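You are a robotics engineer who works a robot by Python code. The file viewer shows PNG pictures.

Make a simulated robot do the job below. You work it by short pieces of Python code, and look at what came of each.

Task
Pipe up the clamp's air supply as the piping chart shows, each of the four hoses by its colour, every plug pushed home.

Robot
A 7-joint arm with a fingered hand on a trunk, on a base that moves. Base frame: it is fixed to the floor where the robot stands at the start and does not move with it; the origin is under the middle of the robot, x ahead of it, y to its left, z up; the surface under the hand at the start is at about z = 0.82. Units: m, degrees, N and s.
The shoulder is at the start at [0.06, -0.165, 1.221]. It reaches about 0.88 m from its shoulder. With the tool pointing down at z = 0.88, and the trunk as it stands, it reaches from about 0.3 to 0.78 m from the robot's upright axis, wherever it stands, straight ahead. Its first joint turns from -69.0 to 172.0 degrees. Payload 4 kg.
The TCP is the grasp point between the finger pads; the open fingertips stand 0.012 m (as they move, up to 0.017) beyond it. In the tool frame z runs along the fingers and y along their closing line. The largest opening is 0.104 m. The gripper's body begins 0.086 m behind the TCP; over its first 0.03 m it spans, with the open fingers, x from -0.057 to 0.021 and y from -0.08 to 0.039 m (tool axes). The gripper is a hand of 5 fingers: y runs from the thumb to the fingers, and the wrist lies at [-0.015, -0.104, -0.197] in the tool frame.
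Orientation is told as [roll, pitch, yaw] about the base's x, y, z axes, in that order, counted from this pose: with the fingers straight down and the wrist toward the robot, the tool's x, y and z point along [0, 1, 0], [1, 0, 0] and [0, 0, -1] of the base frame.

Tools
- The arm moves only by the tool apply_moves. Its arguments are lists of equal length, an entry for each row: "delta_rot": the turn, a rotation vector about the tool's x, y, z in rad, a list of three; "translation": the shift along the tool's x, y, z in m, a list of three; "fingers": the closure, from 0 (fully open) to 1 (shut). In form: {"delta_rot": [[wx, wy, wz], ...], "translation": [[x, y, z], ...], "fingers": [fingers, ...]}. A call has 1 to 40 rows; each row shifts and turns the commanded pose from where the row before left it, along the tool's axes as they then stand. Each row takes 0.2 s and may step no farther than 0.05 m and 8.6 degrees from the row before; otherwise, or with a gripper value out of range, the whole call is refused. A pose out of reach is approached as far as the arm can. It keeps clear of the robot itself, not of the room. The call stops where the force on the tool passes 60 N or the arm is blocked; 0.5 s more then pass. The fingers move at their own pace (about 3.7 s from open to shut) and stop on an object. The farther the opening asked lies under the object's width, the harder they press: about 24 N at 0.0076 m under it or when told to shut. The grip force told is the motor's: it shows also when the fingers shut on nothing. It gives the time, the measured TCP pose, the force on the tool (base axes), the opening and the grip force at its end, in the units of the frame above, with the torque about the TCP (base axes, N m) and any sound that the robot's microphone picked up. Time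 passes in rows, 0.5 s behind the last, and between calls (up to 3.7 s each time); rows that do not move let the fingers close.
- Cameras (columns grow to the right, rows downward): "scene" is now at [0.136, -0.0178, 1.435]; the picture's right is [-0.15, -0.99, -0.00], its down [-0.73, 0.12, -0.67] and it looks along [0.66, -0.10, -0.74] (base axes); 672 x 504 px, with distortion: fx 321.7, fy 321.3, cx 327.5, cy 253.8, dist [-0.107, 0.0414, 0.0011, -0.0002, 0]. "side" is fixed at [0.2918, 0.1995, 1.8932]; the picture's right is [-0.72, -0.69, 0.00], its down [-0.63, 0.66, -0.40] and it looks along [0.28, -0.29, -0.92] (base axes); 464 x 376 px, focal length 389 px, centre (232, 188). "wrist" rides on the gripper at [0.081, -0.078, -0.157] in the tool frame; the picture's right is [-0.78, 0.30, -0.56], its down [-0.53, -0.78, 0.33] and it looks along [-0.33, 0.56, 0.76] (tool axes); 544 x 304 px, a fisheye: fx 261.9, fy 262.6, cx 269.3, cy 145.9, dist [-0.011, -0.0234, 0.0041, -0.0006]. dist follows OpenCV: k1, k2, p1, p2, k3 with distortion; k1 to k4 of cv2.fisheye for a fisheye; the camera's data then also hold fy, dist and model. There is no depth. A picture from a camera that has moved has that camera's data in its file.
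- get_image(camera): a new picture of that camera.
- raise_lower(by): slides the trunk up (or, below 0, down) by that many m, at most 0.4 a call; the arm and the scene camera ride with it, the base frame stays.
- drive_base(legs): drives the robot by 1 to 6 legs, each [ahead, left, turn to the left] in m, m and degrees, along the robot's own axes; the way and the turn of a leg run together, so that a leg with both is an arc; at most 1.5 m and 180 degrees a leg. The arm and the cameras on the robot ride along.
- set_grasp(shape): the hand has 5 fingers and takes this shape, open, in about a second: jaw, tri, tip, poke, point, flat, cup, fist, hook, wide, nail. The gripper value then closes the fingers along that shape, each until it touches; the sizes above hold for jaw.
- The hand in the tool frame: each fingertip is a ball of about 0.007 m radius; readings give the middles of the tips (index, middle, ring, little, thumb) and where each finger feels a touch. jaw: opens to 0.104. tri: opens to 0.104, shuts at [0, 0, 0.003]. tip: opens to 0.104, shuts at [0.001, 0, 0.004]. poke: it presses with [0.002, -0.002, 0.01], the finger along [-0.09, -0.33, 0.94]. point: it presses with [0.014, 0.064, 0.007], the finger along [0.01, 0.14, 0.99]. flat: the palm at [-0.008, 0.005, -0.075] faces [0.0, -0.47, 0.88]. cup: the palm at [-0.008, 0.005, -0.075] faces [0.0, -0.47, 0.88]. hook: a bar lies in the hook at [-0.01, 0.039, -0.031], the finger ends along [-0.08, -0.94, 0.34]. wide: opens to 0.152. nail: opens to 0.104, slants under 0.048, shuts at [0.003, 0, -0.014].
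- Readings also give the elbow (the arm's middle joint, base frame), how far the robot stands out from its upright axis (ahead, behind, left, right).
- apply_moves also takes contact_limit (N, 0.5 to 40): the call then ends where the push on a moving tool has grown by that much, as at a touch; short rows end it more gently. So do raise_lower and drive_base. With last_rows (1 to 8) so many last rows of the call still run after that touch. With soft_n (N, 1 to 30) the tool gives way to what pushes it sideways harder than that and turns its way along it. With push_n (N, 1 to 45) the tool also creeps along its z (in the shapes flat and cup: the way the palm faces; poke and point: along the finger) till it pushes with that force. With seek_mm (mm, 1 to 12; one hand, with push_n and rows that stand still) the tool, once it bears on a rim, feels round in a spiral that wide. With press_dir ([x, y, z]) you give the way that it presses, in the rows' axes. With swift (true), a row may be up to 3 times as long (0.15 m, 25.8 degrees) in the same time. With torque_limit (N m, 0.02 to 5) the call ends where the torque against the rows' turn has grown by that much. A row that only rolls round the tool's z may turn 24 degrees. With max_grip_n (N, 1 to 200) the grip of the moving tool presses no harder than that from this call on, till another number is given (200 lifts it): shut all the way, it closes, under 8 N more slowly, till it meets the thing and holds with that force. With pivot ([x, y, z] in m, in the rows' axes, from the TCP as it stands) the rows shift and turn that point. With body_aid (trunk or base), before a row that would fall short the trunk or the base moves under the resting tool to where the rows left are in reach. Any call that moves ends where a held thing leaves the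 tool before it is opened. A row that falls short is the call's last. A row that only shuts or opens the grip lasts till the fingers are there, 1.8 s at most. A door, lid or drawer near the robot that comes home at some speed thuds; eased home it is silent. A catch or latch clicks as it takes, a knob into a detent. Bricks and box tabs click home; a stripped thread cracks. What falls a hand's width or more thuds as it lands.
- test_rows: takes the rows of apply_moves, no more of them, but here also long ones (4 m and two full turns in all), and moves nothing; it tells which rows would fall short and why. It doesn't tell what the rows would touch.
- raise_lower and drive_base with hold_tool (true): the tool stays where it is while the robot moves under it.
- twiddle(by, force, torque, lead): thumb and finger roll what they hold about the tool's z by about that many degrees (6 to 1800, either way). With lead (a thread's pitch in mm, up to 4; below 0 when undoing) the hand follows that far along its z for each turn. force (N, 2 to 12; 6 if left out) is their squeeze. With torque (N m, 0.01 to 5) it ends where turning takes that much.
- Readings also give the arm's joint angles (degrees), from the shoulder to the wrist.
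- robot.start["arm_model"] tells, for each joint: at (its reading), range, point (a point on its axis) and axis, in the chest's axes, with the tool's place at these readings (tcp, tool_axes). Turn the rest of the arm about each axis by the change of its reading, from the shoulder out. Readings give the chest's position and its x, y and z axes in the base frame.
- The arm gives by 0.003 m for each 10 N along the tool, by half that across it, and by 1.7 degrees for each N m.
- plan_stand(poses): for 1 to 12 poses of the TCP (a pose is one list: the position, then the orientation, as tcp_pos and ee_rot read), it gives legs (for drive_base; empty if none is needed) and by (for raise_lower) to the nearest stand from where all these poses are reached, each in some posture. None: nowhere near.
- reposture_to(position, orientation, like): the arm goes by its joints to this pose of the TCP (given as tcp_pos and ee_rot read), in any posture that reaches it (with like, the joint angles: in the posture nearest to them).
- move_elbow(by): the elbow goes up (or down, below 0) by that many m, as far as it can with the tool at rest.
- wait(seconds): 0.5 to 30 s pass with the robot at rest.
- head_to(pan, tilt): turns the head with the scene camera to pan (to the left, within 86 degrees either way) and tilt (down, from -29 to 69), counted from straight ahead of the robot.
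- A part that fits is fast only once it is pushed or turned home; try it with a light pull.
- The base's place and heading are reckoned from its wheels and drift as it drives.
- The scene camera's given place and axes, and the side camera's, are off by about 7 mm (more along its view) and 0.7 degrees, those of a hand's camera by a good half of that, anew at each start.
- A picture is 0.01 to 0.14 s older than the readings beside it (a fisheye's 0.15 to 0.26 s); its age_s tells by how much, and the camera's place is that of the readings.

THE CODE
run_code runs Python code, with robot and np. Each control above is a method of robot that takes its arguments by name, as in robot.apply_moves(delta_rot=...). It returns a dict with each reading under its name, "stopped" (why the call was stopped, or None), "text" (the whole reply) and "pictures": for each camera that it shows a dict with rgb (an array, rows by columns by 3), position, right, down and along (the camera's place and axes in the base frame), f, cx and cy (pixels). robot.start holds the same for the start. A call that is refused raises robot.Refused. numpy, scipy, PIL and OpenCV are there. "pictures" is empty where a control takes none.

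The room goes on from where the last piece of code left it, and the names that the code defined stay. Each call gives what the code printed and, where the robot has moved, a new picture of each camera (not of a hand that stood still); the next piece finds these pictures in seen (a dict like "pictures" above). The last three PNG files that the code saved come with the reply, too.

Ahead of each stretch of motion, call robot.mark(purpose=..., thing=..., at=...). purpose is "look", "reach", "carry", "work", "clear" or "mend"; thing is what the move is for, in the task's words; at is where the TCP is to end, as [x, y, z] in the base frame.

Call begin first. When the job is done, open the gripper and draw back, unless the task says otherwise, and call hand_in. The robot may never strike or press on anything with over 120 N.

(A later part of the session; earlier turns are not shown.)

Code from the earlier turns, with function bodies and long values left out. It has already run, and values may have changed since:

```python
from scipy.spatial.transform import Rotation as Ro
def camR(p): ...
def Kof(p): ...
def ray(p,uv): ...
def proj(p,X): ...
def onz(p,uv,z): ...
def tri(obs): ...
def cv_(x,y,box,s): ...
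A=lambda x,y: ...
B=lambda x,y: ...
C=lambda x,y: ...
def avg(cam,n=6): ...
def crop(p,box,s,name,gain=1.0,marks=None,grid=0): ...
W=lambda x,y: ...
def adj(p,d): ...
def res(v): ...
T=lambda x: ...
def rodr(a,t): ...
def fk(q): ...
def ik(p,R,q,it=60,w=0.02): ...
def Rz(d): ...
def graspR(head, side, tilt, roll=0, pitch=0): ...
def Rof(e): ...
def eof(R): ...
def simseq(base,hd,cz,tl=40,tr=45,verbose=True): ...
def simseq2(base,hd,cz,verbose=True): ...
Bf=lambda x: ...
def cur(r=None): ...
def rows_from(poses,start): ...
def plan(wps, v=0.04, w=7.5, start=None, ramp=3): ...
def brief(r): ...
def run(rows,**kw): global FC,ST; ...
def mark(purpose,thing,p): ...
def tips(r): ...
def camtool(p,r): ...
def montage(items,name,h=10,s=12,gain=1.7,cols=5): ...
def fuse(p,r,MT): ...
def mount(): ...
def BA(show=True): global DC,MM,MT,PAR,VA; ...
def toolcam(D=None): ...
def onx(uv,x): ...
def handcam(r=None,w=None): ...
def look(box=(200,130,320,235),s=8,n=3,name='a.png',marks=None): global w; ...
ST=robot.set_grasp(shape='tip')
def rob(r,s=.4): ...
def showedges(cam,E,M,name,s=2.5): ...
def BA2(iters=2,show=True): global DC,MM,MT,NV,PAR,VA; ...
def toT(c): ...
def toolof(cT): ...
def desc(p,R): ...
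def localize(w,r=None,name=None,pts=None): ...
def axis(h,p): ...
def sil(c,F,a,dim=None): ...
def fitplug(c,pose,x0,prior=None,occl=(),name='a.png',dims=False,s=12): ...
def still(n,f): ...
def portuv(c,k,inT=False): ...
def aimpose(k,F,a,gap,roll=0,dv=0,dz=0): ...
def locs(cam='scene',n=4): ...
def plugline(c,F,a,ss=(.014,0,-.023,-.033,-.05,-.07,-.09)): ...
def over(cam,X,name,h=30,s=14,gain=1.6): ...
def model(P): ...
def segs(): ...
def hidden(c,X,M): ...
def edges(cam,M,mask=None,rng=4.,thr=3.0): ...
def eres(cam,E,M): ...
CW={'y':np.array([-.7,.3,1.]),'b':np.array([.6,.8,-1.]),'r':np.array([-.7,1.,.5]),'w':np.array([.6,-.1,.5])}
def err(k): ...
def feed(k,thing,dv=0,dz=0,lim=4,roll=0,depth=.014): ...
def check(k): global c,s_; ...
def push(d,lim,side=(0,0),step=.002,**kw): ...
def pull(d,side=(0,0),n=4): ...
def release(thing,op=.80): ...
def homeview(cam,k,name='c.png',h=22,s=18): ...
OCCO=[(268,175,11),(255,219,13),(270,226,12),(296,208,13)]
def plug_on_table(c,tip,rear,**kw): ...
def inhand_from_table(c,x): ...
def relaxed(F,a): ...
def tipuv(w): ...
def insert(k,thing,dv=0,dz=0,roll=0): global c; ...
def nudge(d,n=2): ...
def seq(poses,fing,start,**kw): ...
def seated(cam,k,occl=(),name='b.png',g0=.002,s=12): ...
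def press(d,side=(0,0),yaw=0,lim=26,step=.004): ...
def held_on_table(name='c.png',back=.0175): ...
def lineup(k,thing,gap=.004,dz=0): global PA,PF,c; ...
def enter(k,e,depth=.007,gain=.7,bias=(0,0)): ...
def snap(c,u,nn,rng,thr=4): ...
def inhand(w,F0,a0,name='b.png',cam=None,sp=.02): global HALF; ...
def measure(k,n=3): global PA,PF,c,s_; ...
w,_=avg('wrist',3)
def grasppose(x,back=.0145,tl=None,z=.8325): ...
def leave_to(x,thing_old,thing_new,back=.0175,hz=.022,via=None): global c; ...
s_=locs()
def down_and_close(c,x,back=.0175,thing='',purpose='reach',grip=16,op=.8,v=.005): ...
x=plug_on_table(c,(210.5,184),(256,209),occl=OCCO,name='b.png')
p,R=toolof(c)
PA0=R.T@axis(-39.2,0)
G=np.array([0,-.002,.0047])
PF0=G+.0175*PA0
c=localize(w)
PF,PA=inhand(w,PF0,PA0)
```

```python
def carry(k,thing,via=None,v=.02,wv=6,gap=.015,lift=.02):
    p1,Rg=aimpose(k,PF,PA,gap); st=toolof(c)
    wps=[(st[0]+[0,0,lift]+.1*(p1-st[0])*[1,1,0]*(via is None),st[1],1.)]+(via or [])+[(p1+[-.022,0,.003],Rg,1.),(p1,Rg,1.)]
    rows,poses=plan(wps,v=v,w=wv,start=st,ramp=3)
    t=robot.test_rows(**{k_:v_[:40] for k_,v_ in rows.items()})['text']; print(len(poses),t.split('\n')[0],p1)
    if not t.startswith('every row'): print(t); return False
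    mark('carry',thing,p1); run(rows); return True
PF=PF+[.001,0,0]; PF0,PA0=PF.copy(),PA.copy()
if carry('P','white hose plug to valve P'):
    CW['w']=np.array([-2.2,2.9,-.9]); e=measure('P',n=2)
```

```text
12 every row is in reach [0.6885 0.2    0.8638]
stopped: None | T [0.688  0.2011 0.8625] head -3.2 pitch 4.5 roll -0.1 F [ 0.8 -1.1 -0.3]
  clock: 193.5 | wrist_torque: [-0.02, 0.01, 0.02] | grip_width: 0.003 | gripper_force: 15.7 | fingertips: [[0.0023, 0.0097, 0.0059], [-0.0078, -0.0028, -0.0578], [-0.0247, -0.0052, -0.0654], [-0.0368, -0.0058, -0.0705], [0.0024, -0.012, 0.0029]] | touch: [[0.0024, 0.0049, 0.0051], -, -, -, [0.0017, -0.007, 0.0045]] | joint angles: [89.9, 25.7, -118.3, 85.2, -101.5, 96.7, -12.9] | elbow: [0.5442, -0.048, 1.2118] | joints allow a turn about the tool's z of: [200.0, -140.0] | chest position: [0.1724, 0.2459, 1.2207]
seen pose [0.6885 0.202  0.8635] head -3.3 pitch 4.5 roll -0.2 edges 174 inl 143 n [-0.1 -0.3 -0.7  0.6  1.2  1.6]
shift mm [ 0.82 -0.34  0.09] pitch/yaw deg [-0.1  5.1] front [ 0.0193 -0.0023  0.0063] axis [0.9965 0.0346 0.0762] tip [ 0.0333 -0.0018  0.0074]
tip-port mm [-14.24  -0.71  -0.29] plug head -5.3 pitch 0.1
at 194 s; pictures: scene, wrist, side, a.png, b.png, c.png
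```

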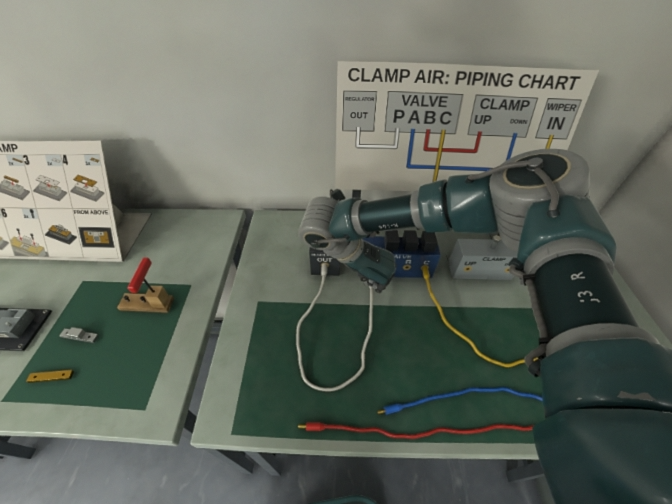

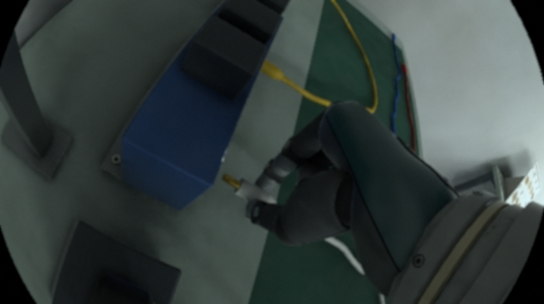

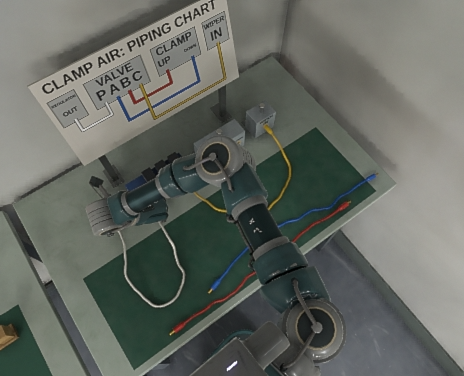

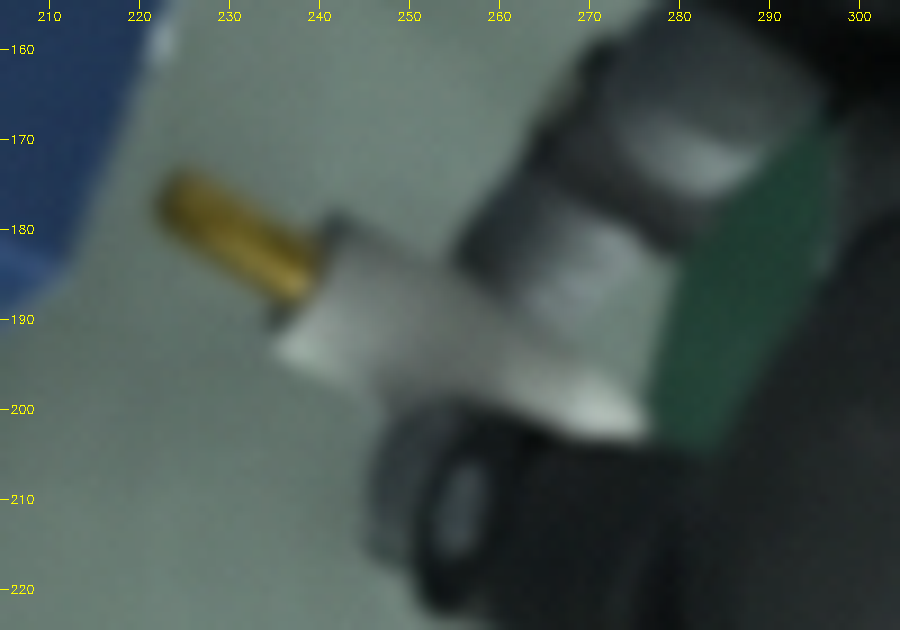

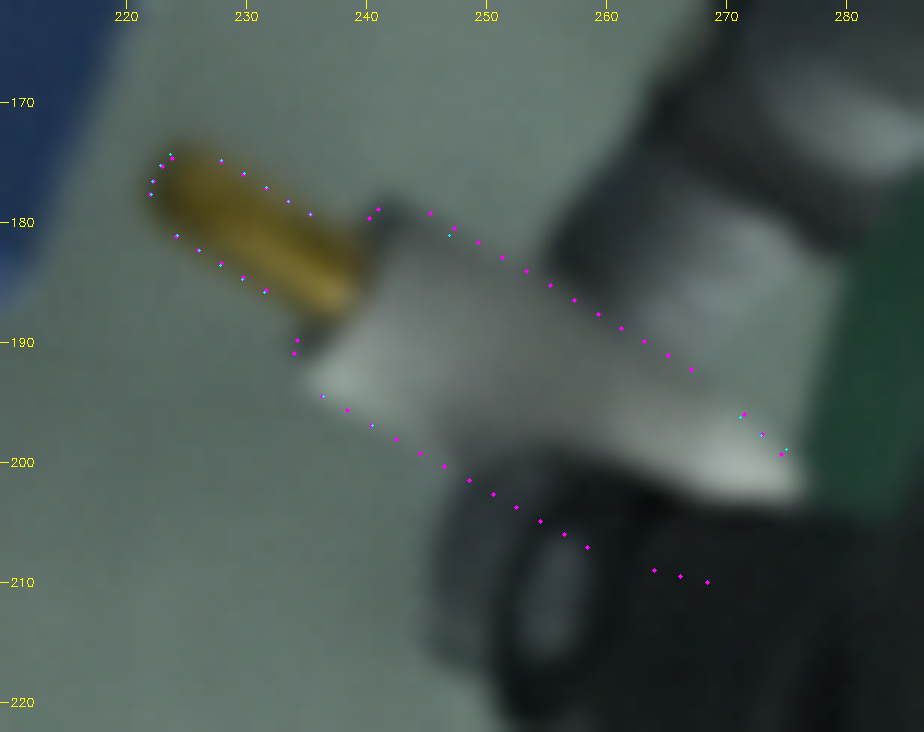

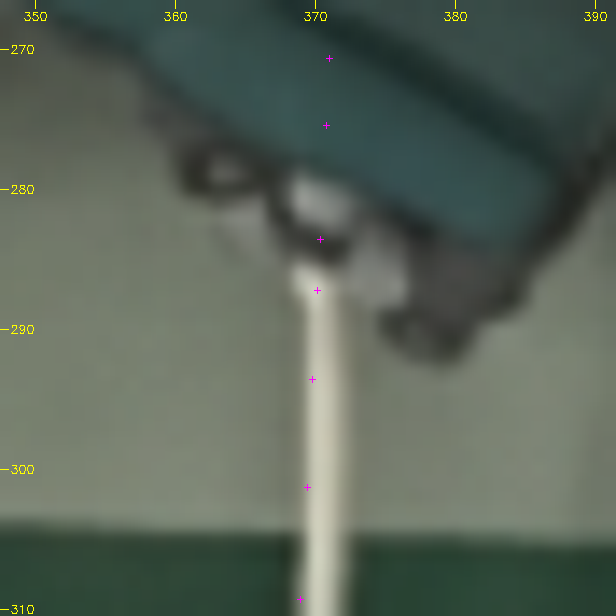

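```python
PF0,PA0=PF.copy(),PA.copy()
e=lineup('P','white hose plug into valve P',.004,.0002)
if abs(e[1])<2 and abs(e[2])<2:
    e=enter('P',e,depth=.010,bias=(.0002,.0003))
```

```text
stopped: None | T [0.6996 0.1974 0.8645] head 1.9 pitch 4.2 roll -0.0 F [-0.5  0.6 -0.1]
  clock: 195.3 | wrist_torque: [0.01, 0.02, -0.02] | grip_width: 0.0035 | gripper_force: 15.8 | fingertips: [[0.001, 0.0088, 0.0047], [-0.0078, -0.0028, -0.0578], [-0.0247, -0.0038, -0.0669], [-0.0378, -0.0066, -0.0717], [0.0024, -0.012, 0.0029]] | touch: [[0.0012, 0.0054, 0.0056], -, -, -, [0.0018, -0.0069, 0.0043]] | joint angles: [90.6, 26.4, -119.2, 85.5, -104.0, 94.7, -17.9] | elbow: [0.5449, -0.0497, 1.2146] | joints allow a turn about the tool's z of: [210.0, -130.0] | chest position: [0.1726, 0.246, 1.2207]
seen pose [0.6992 0.1982 0.8641] head 1.8 pitch 4.3 roll -0.0 edges 189 inl 145 n [ 0.1  0.4  0.3  0.3 -0.5  1.2]
tip-port mm [-3.67 -1.48  0.15] plug head -0.2 pitch -0.1
stopped: stopped in row 6: the force on the tool changed by as much as was asked; the commanded pose now lies on the row's line, as far along as the tool got | T [0.706  0.1987 0.8629] head 2.0 pitch 4.1 roll -0.1 F [-2.5 -0.3  0. ]
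  clock: 197.4 | wrist_torque: [0.0, -0.03, -0.02] | grip_width: 0.0038 | gripper_force: 16.1 | fingertips: [[0.0011, 0.0082, 0.0037], [-0.0078, -0.0028, -0.0578], [-0.0247, -0.0038, -0.0669], [-0.0378, -0.0066, -0.0717], [-0.0009, -0.0132, 0.0023]] | touch: [[0.0015, 0.0038, 0.0043], -, -, -, [-0.0008, -0.008, 0.0038]] | joint angles: [90.3, 25.8, -119.0, 83.7, -103.9, 94.5, -19.1] | elbow: [0.5442, -0.0457, 1.2148] | joints allow a turn about the tool's z of: [210.0, -130.0] | chest position: [0.1719, 0.246, 1.2207] | stopped in row 6: the force on the tool changed by as much as was asked; the commanded pose now lies on the row's line, as far along as the tool got
seen pose [0.7054 0.1993 0.8635] head 1.8 pitch 4.2 roll -0.1 edges 196 inl 140 n [ 0.2  0.3 -0.5 -0.2  0.4  1.2]
tip-port mm [ 2.47 -0.38 -0.49] plug head -0.2 pitch -0.2
at 198 s; pictures: scene, wrist, side, a.png, c.png
```

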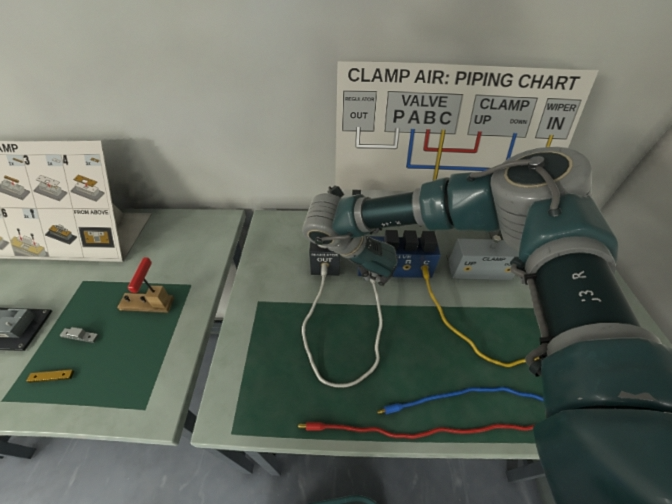

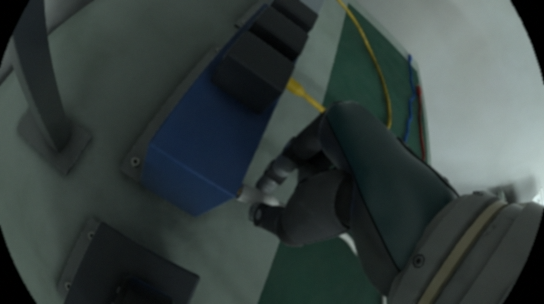

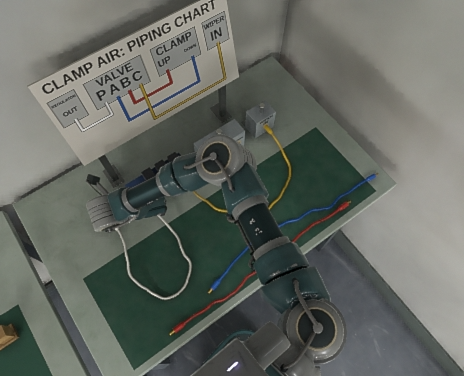

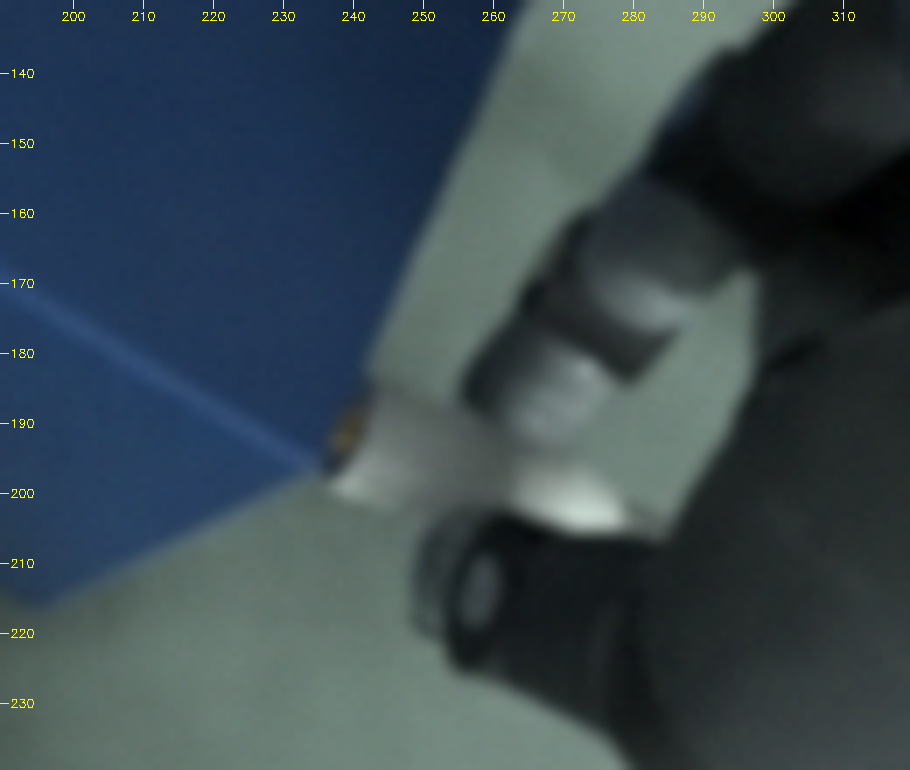

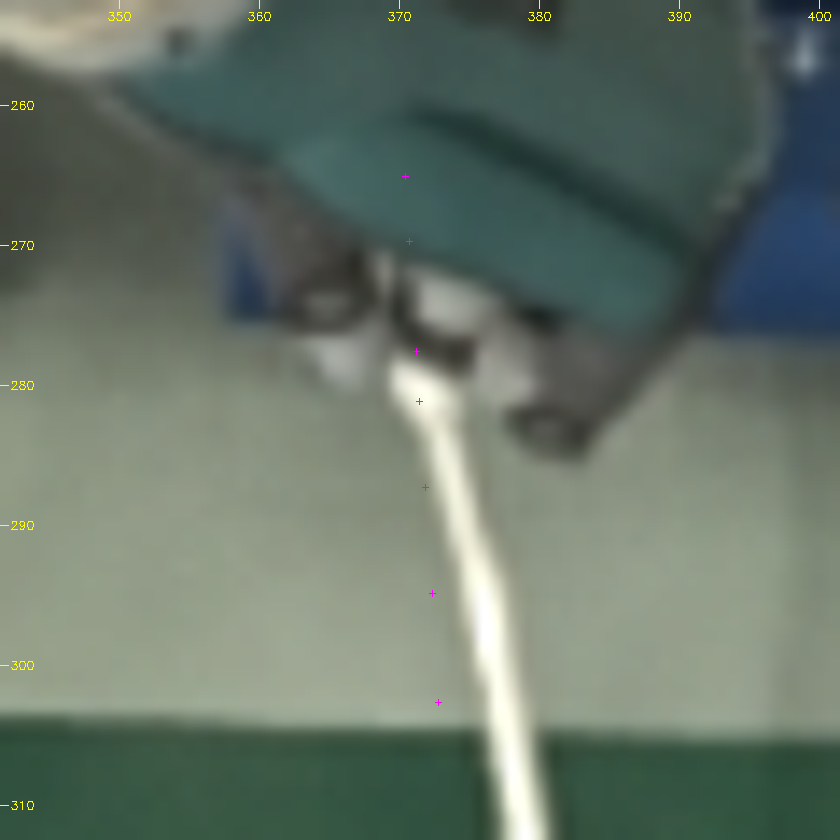

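```python
w_m,c_m=w,c
G=PF-PA*PF[0]/PA[0]; a_=Ro.from_rotvec([0,0,np.radians(-13)]).apply(PA); 
tc=toolcam(); tc['rgb']=w['rgb']; tc['f32']=w['f32']
for yaw_,dx,dy in [(-13,-.001,-.0007)]:
    a_=Ro.from_rotvec([0,0,np.radians(yaw_)]).apply(PA); F_=G+[dx,dy,0]+a_*PF[0]/PA[0]
    u,_=sil(tc,F_,a_); crop(w,(210,165,300,225),11,'a.png',1.6,np.r_[u,proj(c,[T(MM['P'])]).reshape(-1,2)],10)
    print((plugline(c,F_,a_)[0]-T(MM['P']))*1000)
```

```text
[ 0.6263  7.7809 -0.6116]
at 198 s; pictures: a.png
```

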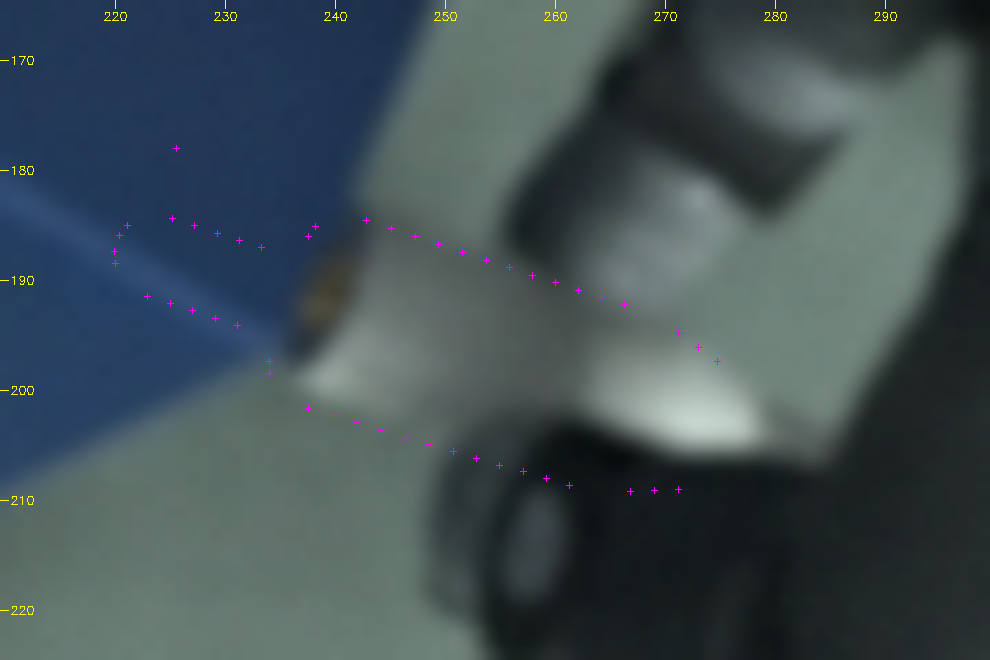

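```python
mark('mend','white hose plug into valve P',toolof(c)[0]+[-.015,0,.001])
nudge([(-.004,0,0),(-.009,.0004,.0005),(-.015,.0009,.0012)])
e=measure('P',n=3)
F2,A2=inhand(w,PF0,PA0,cam=c,sp=.2,name=None)
```

```text
stopped: None | T [0.6929 0.2005 0.863 ] head 1.9 pitch 4.2 roll -0.0 F [0.  0.5 0.2]
  clock: 198.8 | wrist_torque: [0.02, 0.01, 0.02] | grip_width: 0.0038 | gripper_force: 15.8 | fingertips: [[0.0028, 0.0081, 0.0031], [-0.0078, -0.0028, -0.0578], [-0.0247, -0.0038, -0.0669], [-0.0378, -0.0066, -0.0717], [0.0017, -0.0125, 0.0041]] | touch: [[0.0025, 0.0043, 0.005], -, -, -, [0.0021, -0.007, 0.0049]] | joint angles: [90.6, 26.6, -119.0, 87.2, -104.0, 95.2, -16.3] | elbow: [0.5422, -0.0537, 1.2136] | joints allow a turn about the tool's z of: [200.0, -130.0] | chest position: [0.1725, 0.246, 1.2207]
seen pose [0.691  0.2011 0.8647] head 1.8 pitch 4.3 roll -0.0 edges 186 inl 145 n [ 1.   0.6 -0.1  0.3  0.1  1.3]
shift mm [ 0.52 -0.84  0.15] pitch/yaw deg [ 0. -4.] front [ 0.0198 -0.0045  0.0065] axis [ 0.9965 -0.0344  0.0758] tip [ 0.0338 -0.005   0.0075]
tip-port mm [-11.44   4.56   0.59] plug head 3.7 pitch -0.1
shift mm [ 0.54 -0.82  0.14] pitch/yaw deg [ 0.3 -4.1] front [ 0.0199 -0.0045  0.0064] axis [ 0.9967 -0.0368  0.0718] tip [ 0.0338 -0.0051  0.0074]
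at 201 s; pictures: scene, wrist, side, a.png, b.png, c.png
```

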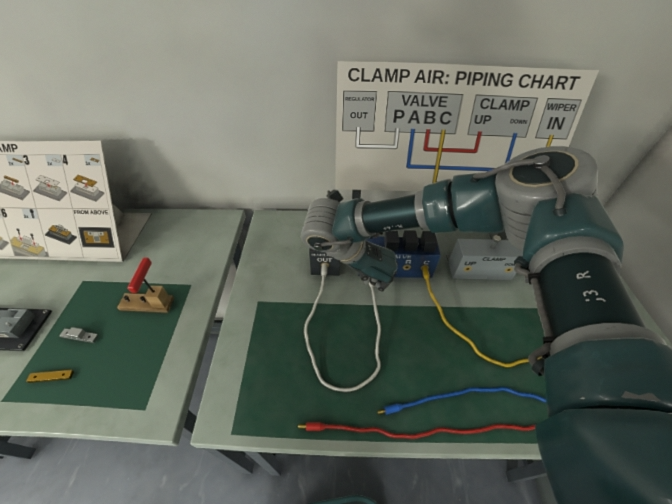

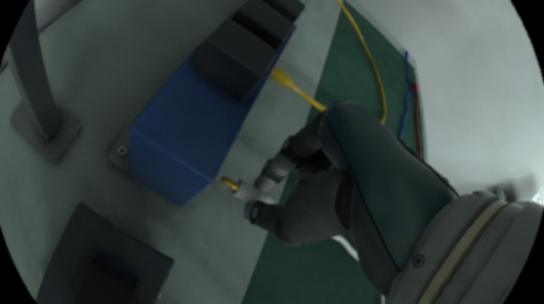

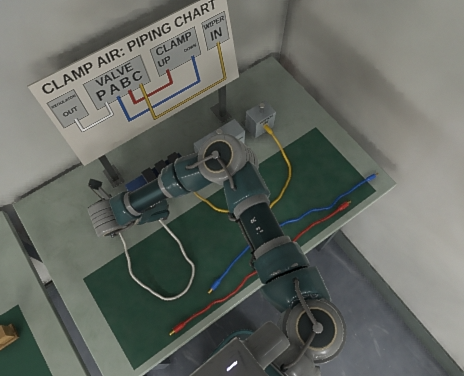

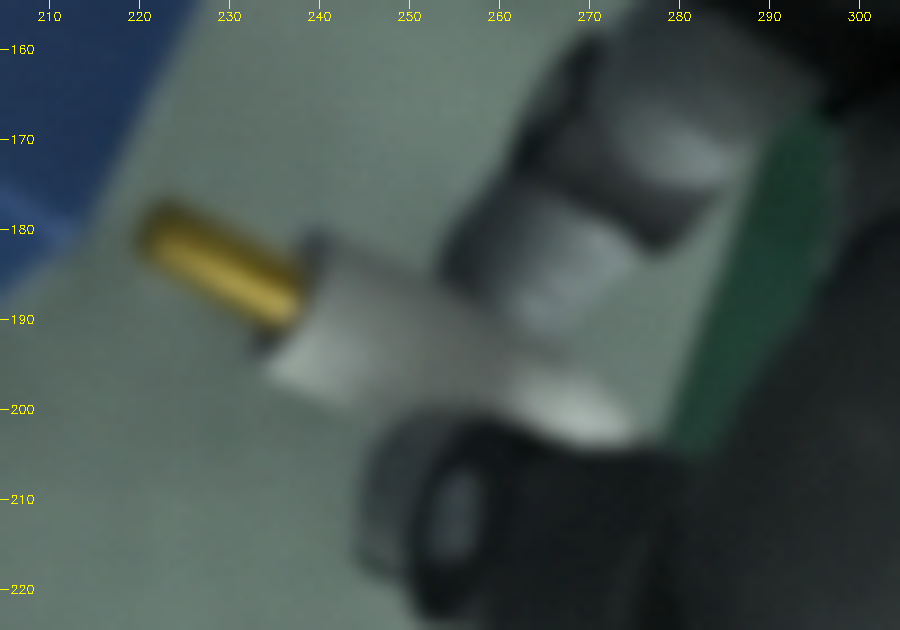

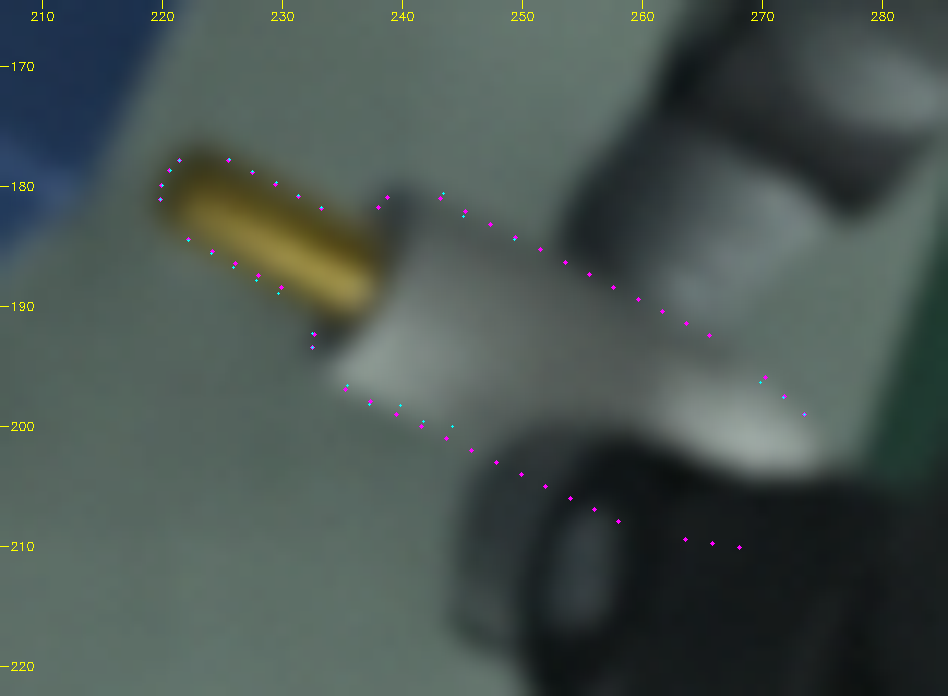

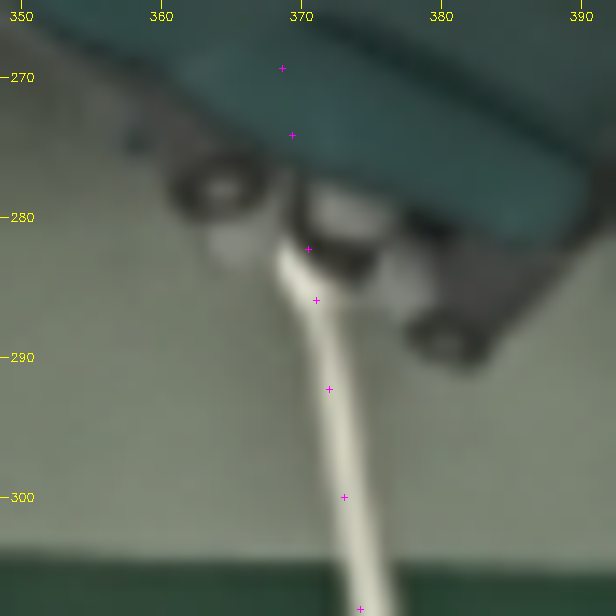

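```python
def along_sight(F,a,dz):
    tcp_=toolcam()['position']; tip=F+.014*a; d=tip-tcp_; return F+d/d[2]*dz
PF=along_sight(PF,PA,.002); PF0,PA0=PF.copy(),PA.copy(); err('P')
def lineup(k,thing,gap=.004,dz=0,dv=0,purpose='work'):
    global c,PF,PA
    st=toolof(c); p1,Rg=aimpose(k,PF,PA,gap,dz=dz,dv=dv); pm,_=aimpose(k,PF,PA,gap+.004,dz=dz,dv=dv)
    rows,_=plan([(pm,Rg,1.),(p1,Rg,1.)],v=.005,w=1.8,start=st,ramp=1); mark(purpose,thing,p1+[gap+.0135,0,0]); run(rows)
    look((205,155,305,225),9,n=1,name='d.png'); c=localize(w); e0=err(k)
    F,a=inhand(w,PF,PA,cam=c); d=(F+.014*a)-(PF+.014*PA); print('tip change',(d*1000).round(2))
    if abs(d[1])<.004: PF=PF+[0,.7*d[1],0]
    return err(k)
e=lineup('P','white hose plug into valve P',.0045,.0003,.0005)
if abs(e[1])<2 and abs(e[2])<2:
    e=enter('P',e,depth=.010,bias=(.0,.0005))
```

```text
tip-port mm [-11.83   3.67  -1.45] plug head 3.7 pitch -0.1
stopped: None | T [0.698  0.1988 0.8678] head -2.0 pitch 4.0 roll 0.1 F [ 0.1 -1.  -1.1]
  clock: 202.6 | wrist_torque: [-0.01, -0.05, -0.01] | grip_width: 0.0038 | gripper_force: 15.7 | fingertips: [[0.0028, 0.0081, 0.0031], [-0.0078, -0.0028, -0.0578], [-0.0247, -0.0038, -0.0669], [-0.0378, -0.0066, -0.0717], [0.0029, -0.0134, 0.0039]] | touch: [[0.0032, 0.0046, 0.0054], -, -, -, [0.0029, -0.0075, 0.0056]] | joint angles: [90.2, 25.9, -118.1, 83.9, -101.9, 96.3, -15.9] | elbow: [0.5427, -0.0484, 1.2126] | joints allow a turn about the tool's z of: [200.0, -130.0] | chest position: [0.1726, 0.246, 1.2207]
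seen pose [0.6981 0.1995 0.8673] head -2.0 pitch 4.1 roll 0.0 edges 184 inl 144 n [ 0.   0.7 -0.2  0.5 -0.4  1.7]
tip-port mm [-4.56 -0.09  1.14] plug head -0.1 pitch -0.3
shift mm [1.05 0.06 0.09] pitch/yaw deg [0.  2.5] front [ 0.0203 -0.0027  0.0086] axis [0.9971 0.0098 0.0753] tip [ 0.0343 -0.0026  0.0097]
tip change [1.07 1.54 0.16]
tip-port mm [-4.6  -1.17  1.14] plug head -0.1 pitch -0.3
stopped: stopped in row 6: the force on the tool changed by as much as was asked; the commanded pose now lies on the row's line, as far along as the tool got | T [0.7045 0.2    0.8662] head -2.0 pitch 4.1 roll 0.1 F [-0.1 -0.1 -0.5]
  clock: 205.3 | wrist_torque: [-0.01, 0.02, 0.03] | grip_width: 0.0038 | gripper_force: 16.0 | fingertips: [[0.0028, 0.0081, 0.0031], [-0.0078, -0.0028, -0.0578], [-0.0247, -0.0038, -0.0669], [-0.0378, -0.0066, -0.0717], [0.0029, -0.0134, 0.0039]] | touch: [[0.0031, 0.0043, 0.0059], -, -, -, [0.0029, -0.0078, 0.0057]] | joint angles: [90.0, 25.4, -118.0, 82.4, -102.0, 96.1, -16.8] | elbow: [0.5445, -0.0463, 1.2126] | joints allow a turn about the tool's z of: [200.0, -130.0] | chest position: [0.1727, 0.2461, 1.2206] | stopped in row 6: the force on the tool changed by as much as was asked; the commanded pose now lies on the row's line, as far along as the tool got
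seen pose [0.7036 0.2005 0.8661] head -2.0 pitch 4.1 roll 0.0 edges 174 inl 133 n [-0.   0.6 -0.2  0.6  0.2  0.5]
tip-port mm [ 0.96 -0.15 -0.11] plug head -0.0 pitch -0.3
at 206 s; pictures: scene, wrist, side, b.png, a.png, c.png
```

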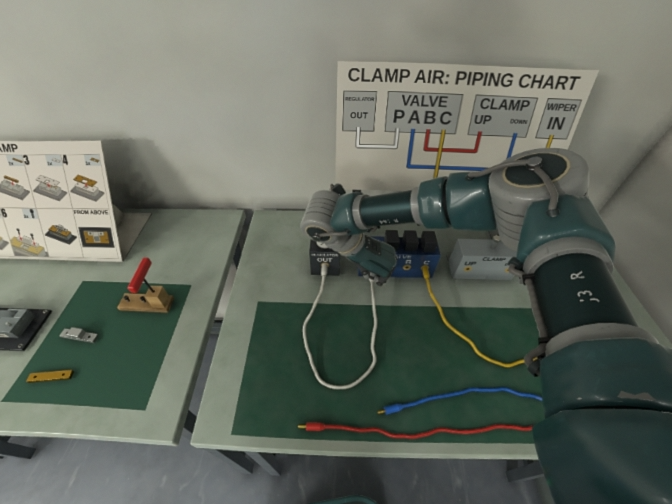

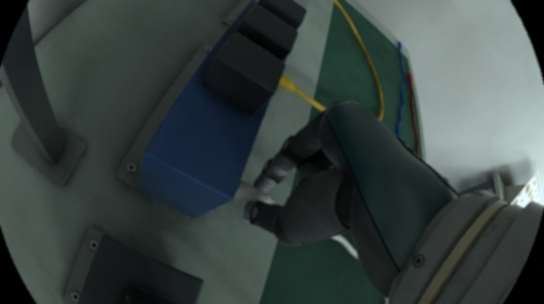

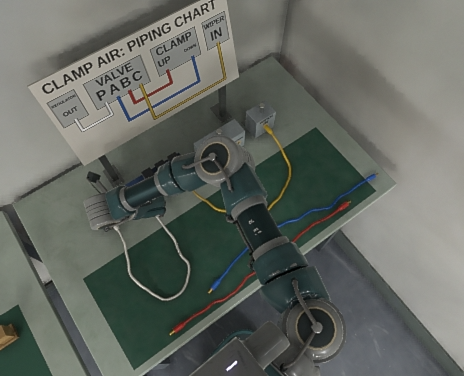

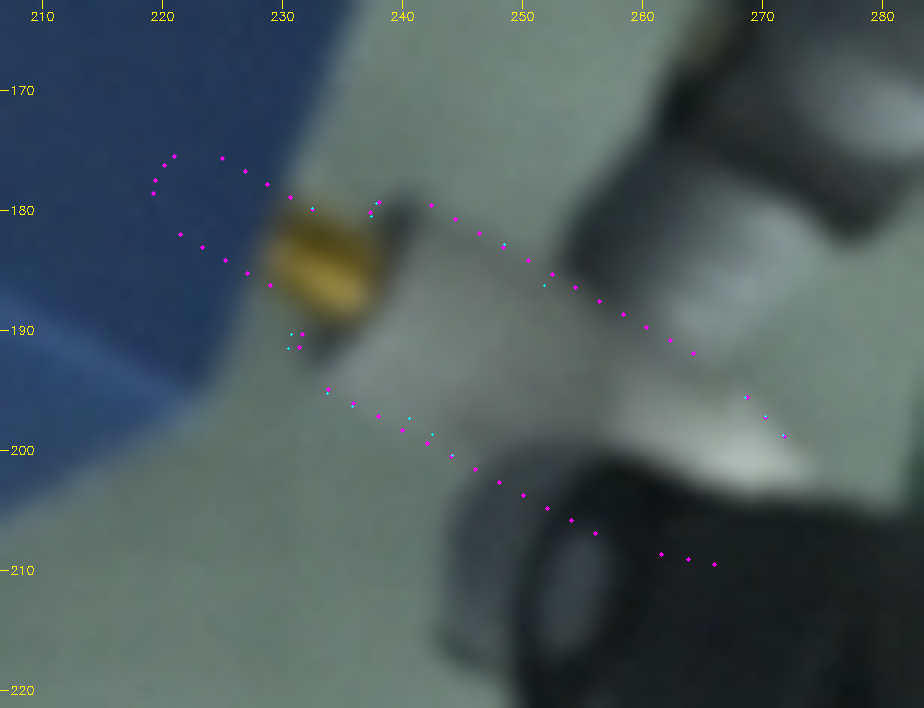

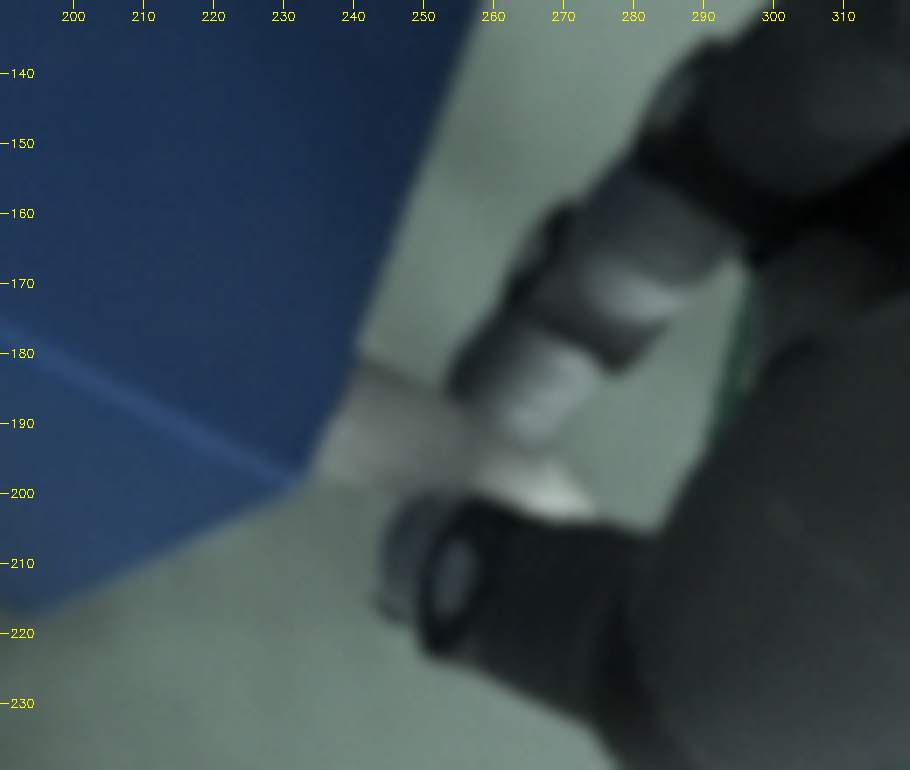

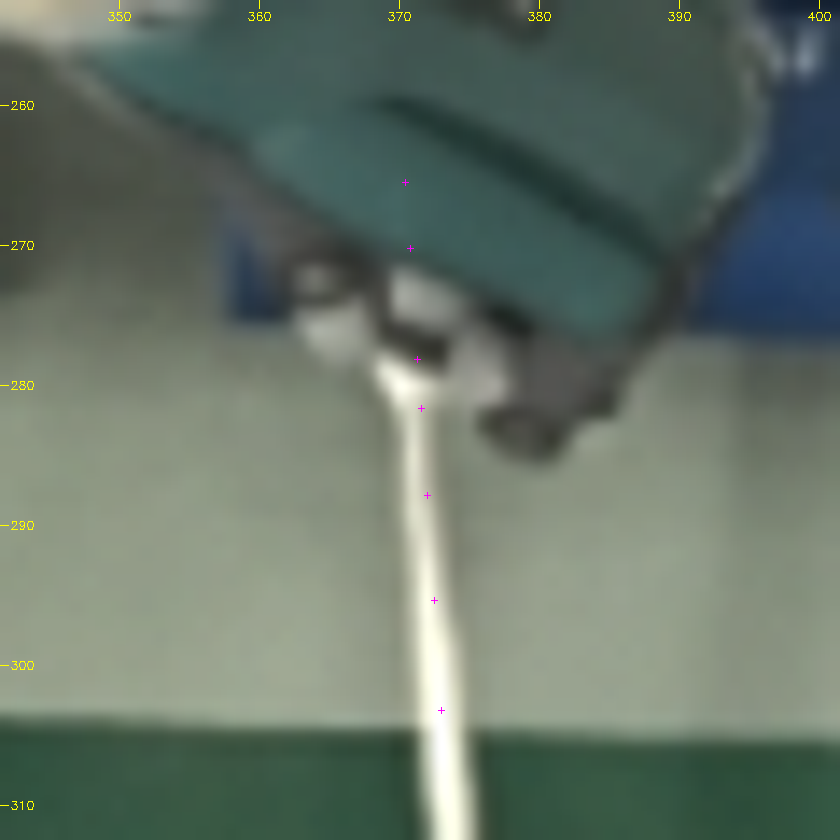

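```python
PF=PF+[.001,0,0]
push(.010,7,side=(0,0),step=.0025); e=check('P')
```

```text
stopped: None | T [0.7118 0.1992 0.8658] head -2.0 pitch 3.8 roll -0.0 F [-4.9  0.1  0.4]
  clock: 206.9 | wrist_torque: [-0.01, 0.05, 0.0] | grip_width: 0.0038 | gripper_force: 16.0 | fingertips: [[0.0028, 0.0081, 0.0031], [-0.0078, -0.0028, -0.0578], [-0.0247, -0.0038, -0.0669], [-0.0378, -0.0066, -0.0717], [0.0009, -0.0132, 0.0045]] | touch: [[0.0033, 0.0037, 0.0046], -, -, -, [0.0004, -0.0086, 0.0047]] | joint angles: [89.6, 24.8, -118.0, 80.0, -101.9, 95.7, -18.7] | elbow: [0.5446, -0.0423, 1.2101] | joints allow a turn about the tool's z of: [200.0, -130.0] | chest position: [0.1706, 0.2457, 1.2209]
seen pose [0.7098 0.1996 0.8652] head -2.0 pitch 3.8 roll 0.0 edges 162 inl 135 n [ 0.9  1.3  0.4 -0.4  0.6  1.6]
tip-port mm [ 8.08 -1.15 -1.06] plug head -0.1 pitch -0.5
at 207 s; pictures: scene, wrist, side, a.png, c.png
```

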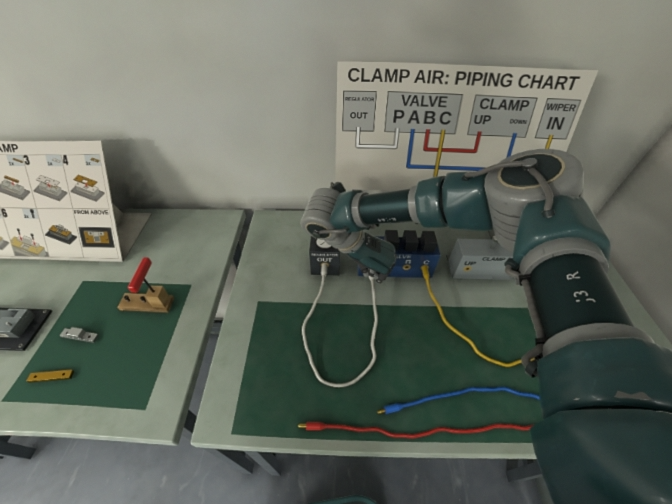

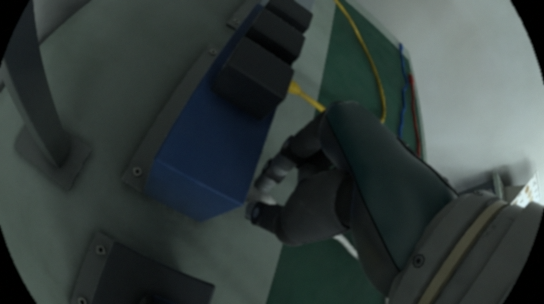

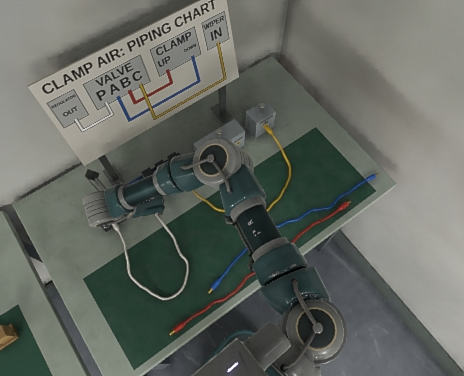

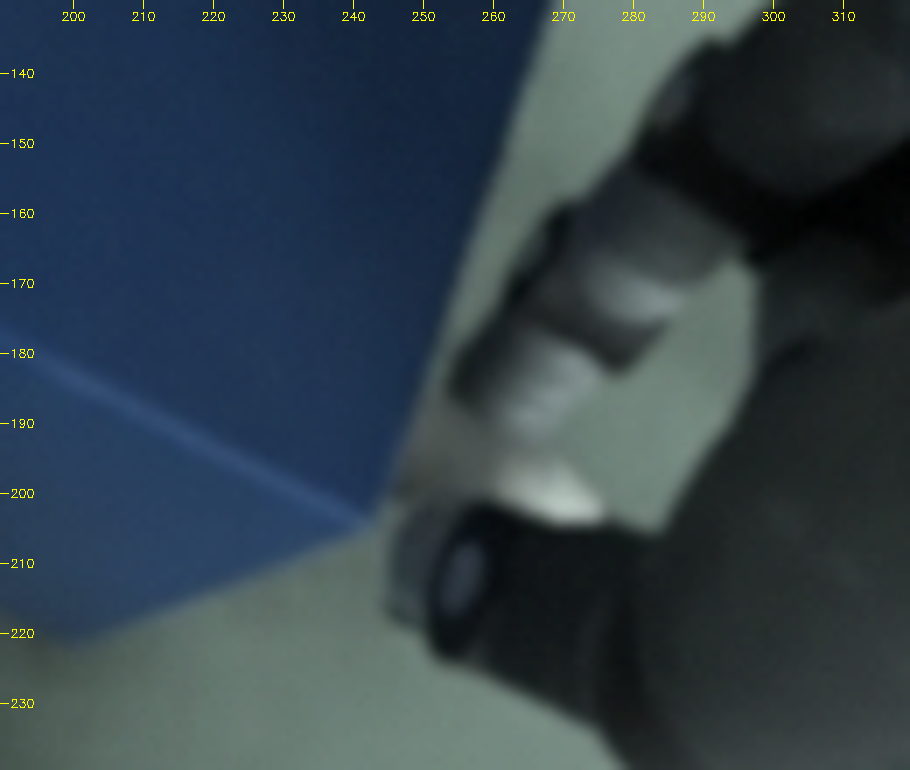

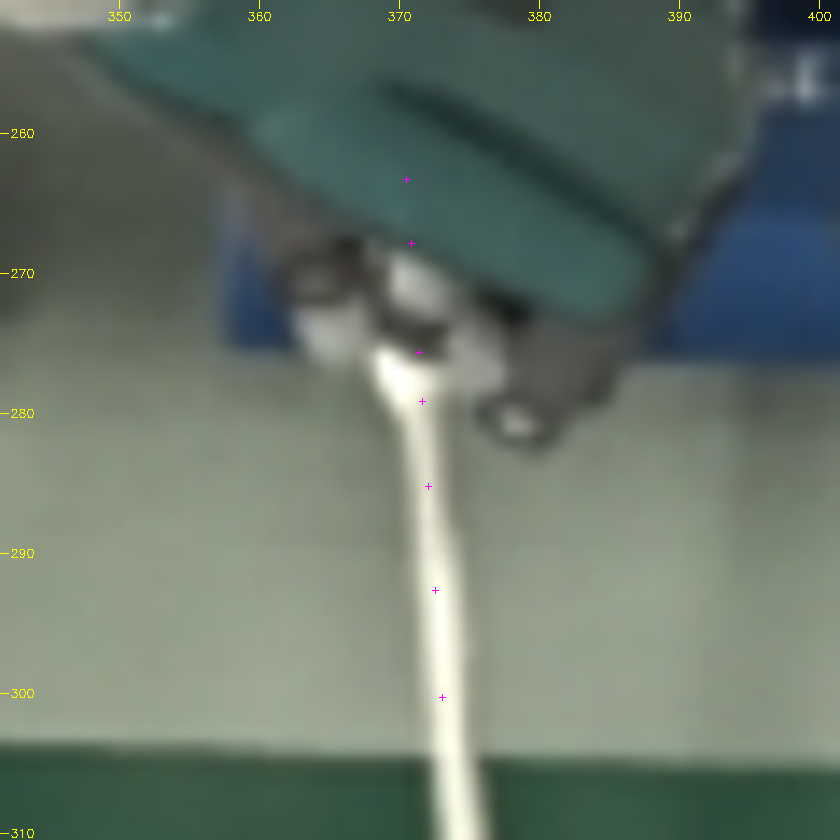

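```python
def shoulder(k): return np.array([T(MM[k])[0]-.0335,T(MM[k])[1]-.0020,T(MM[k])[2]+.0018]),graspR(-16,1,5.5,0)
def regrip(k,thing,more=.0035):
    global c,s_
    p,R=toolof(c); Fu=T(ST['contact_force'])[0]; pc=p+[-.00043*Fu,0,0]
    pt,R1=shoulder(k); mark('work',thing,pt+[.008,0,0])
    a=pc+[more,0,0]; rv=Ro.from_matrix(R.T@R1).as_rotvec()
    P=([((pc+a)/2,R),(a,R),(a,R)] if more>0 else [])
    f=[1.]*len(P)
    P+=[(a,R)]+[(a+(pt-a)*t,R@Ro.from_rotvec(rv*t).as_matrix()) for t in (.25,.55,.85,1.)]
    seq(P,f+[.82]*5,(pc,R))
    look((220,160,310,240),10,n=2); c=localize(w); homeview(c,k,'b.png',h=45,s=10); print('to go',((pt-toolof(c)[0])*1000).round(1))
regrip('P','white hose plug into valve P')
```

```text
stopped: None | T [0.7051 0.2012 0.8634] head -15.9 pitch 6.0 roll 0.1 F [ 0.1 -0.1 -0.1]
  clock: 209.7 | wrist_torque: [0.0, 0.03, 0.0] | grip_width: 0.0158 | gripper_force: 0.0 | fingertips: [[0.0007, 0.0176, 0.0042], [-0.0086, -0.0042, -0.0482], [-0.0247, -0.007, -0.0562], [-0.0362, -0.0083, -0.0628], [-0.0006, -0.018, 0.0038]] | joint angles: [87.7, 23.4, -115.7, 76.1, -97.3, 99.2, -7.5] | elbow: [0.5471, -0.0321, 1.2019] | joints allow a turn about the tool's z of: [190.0, -150.0] | chest position: [0.1738, 0.2457, 1.2212]
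seen pose [0.7052 0.2008 0.8618] head -15.8 pitch 6.0 roll 0.2 edges 171 inl 130 n [-0.5  0.3  0.6  0.1 -2.  -3.1]
to go [-2.2 -0.3 -1. ]
at 210 s; pictures: scene, wrist, side, a.png, b.png
```

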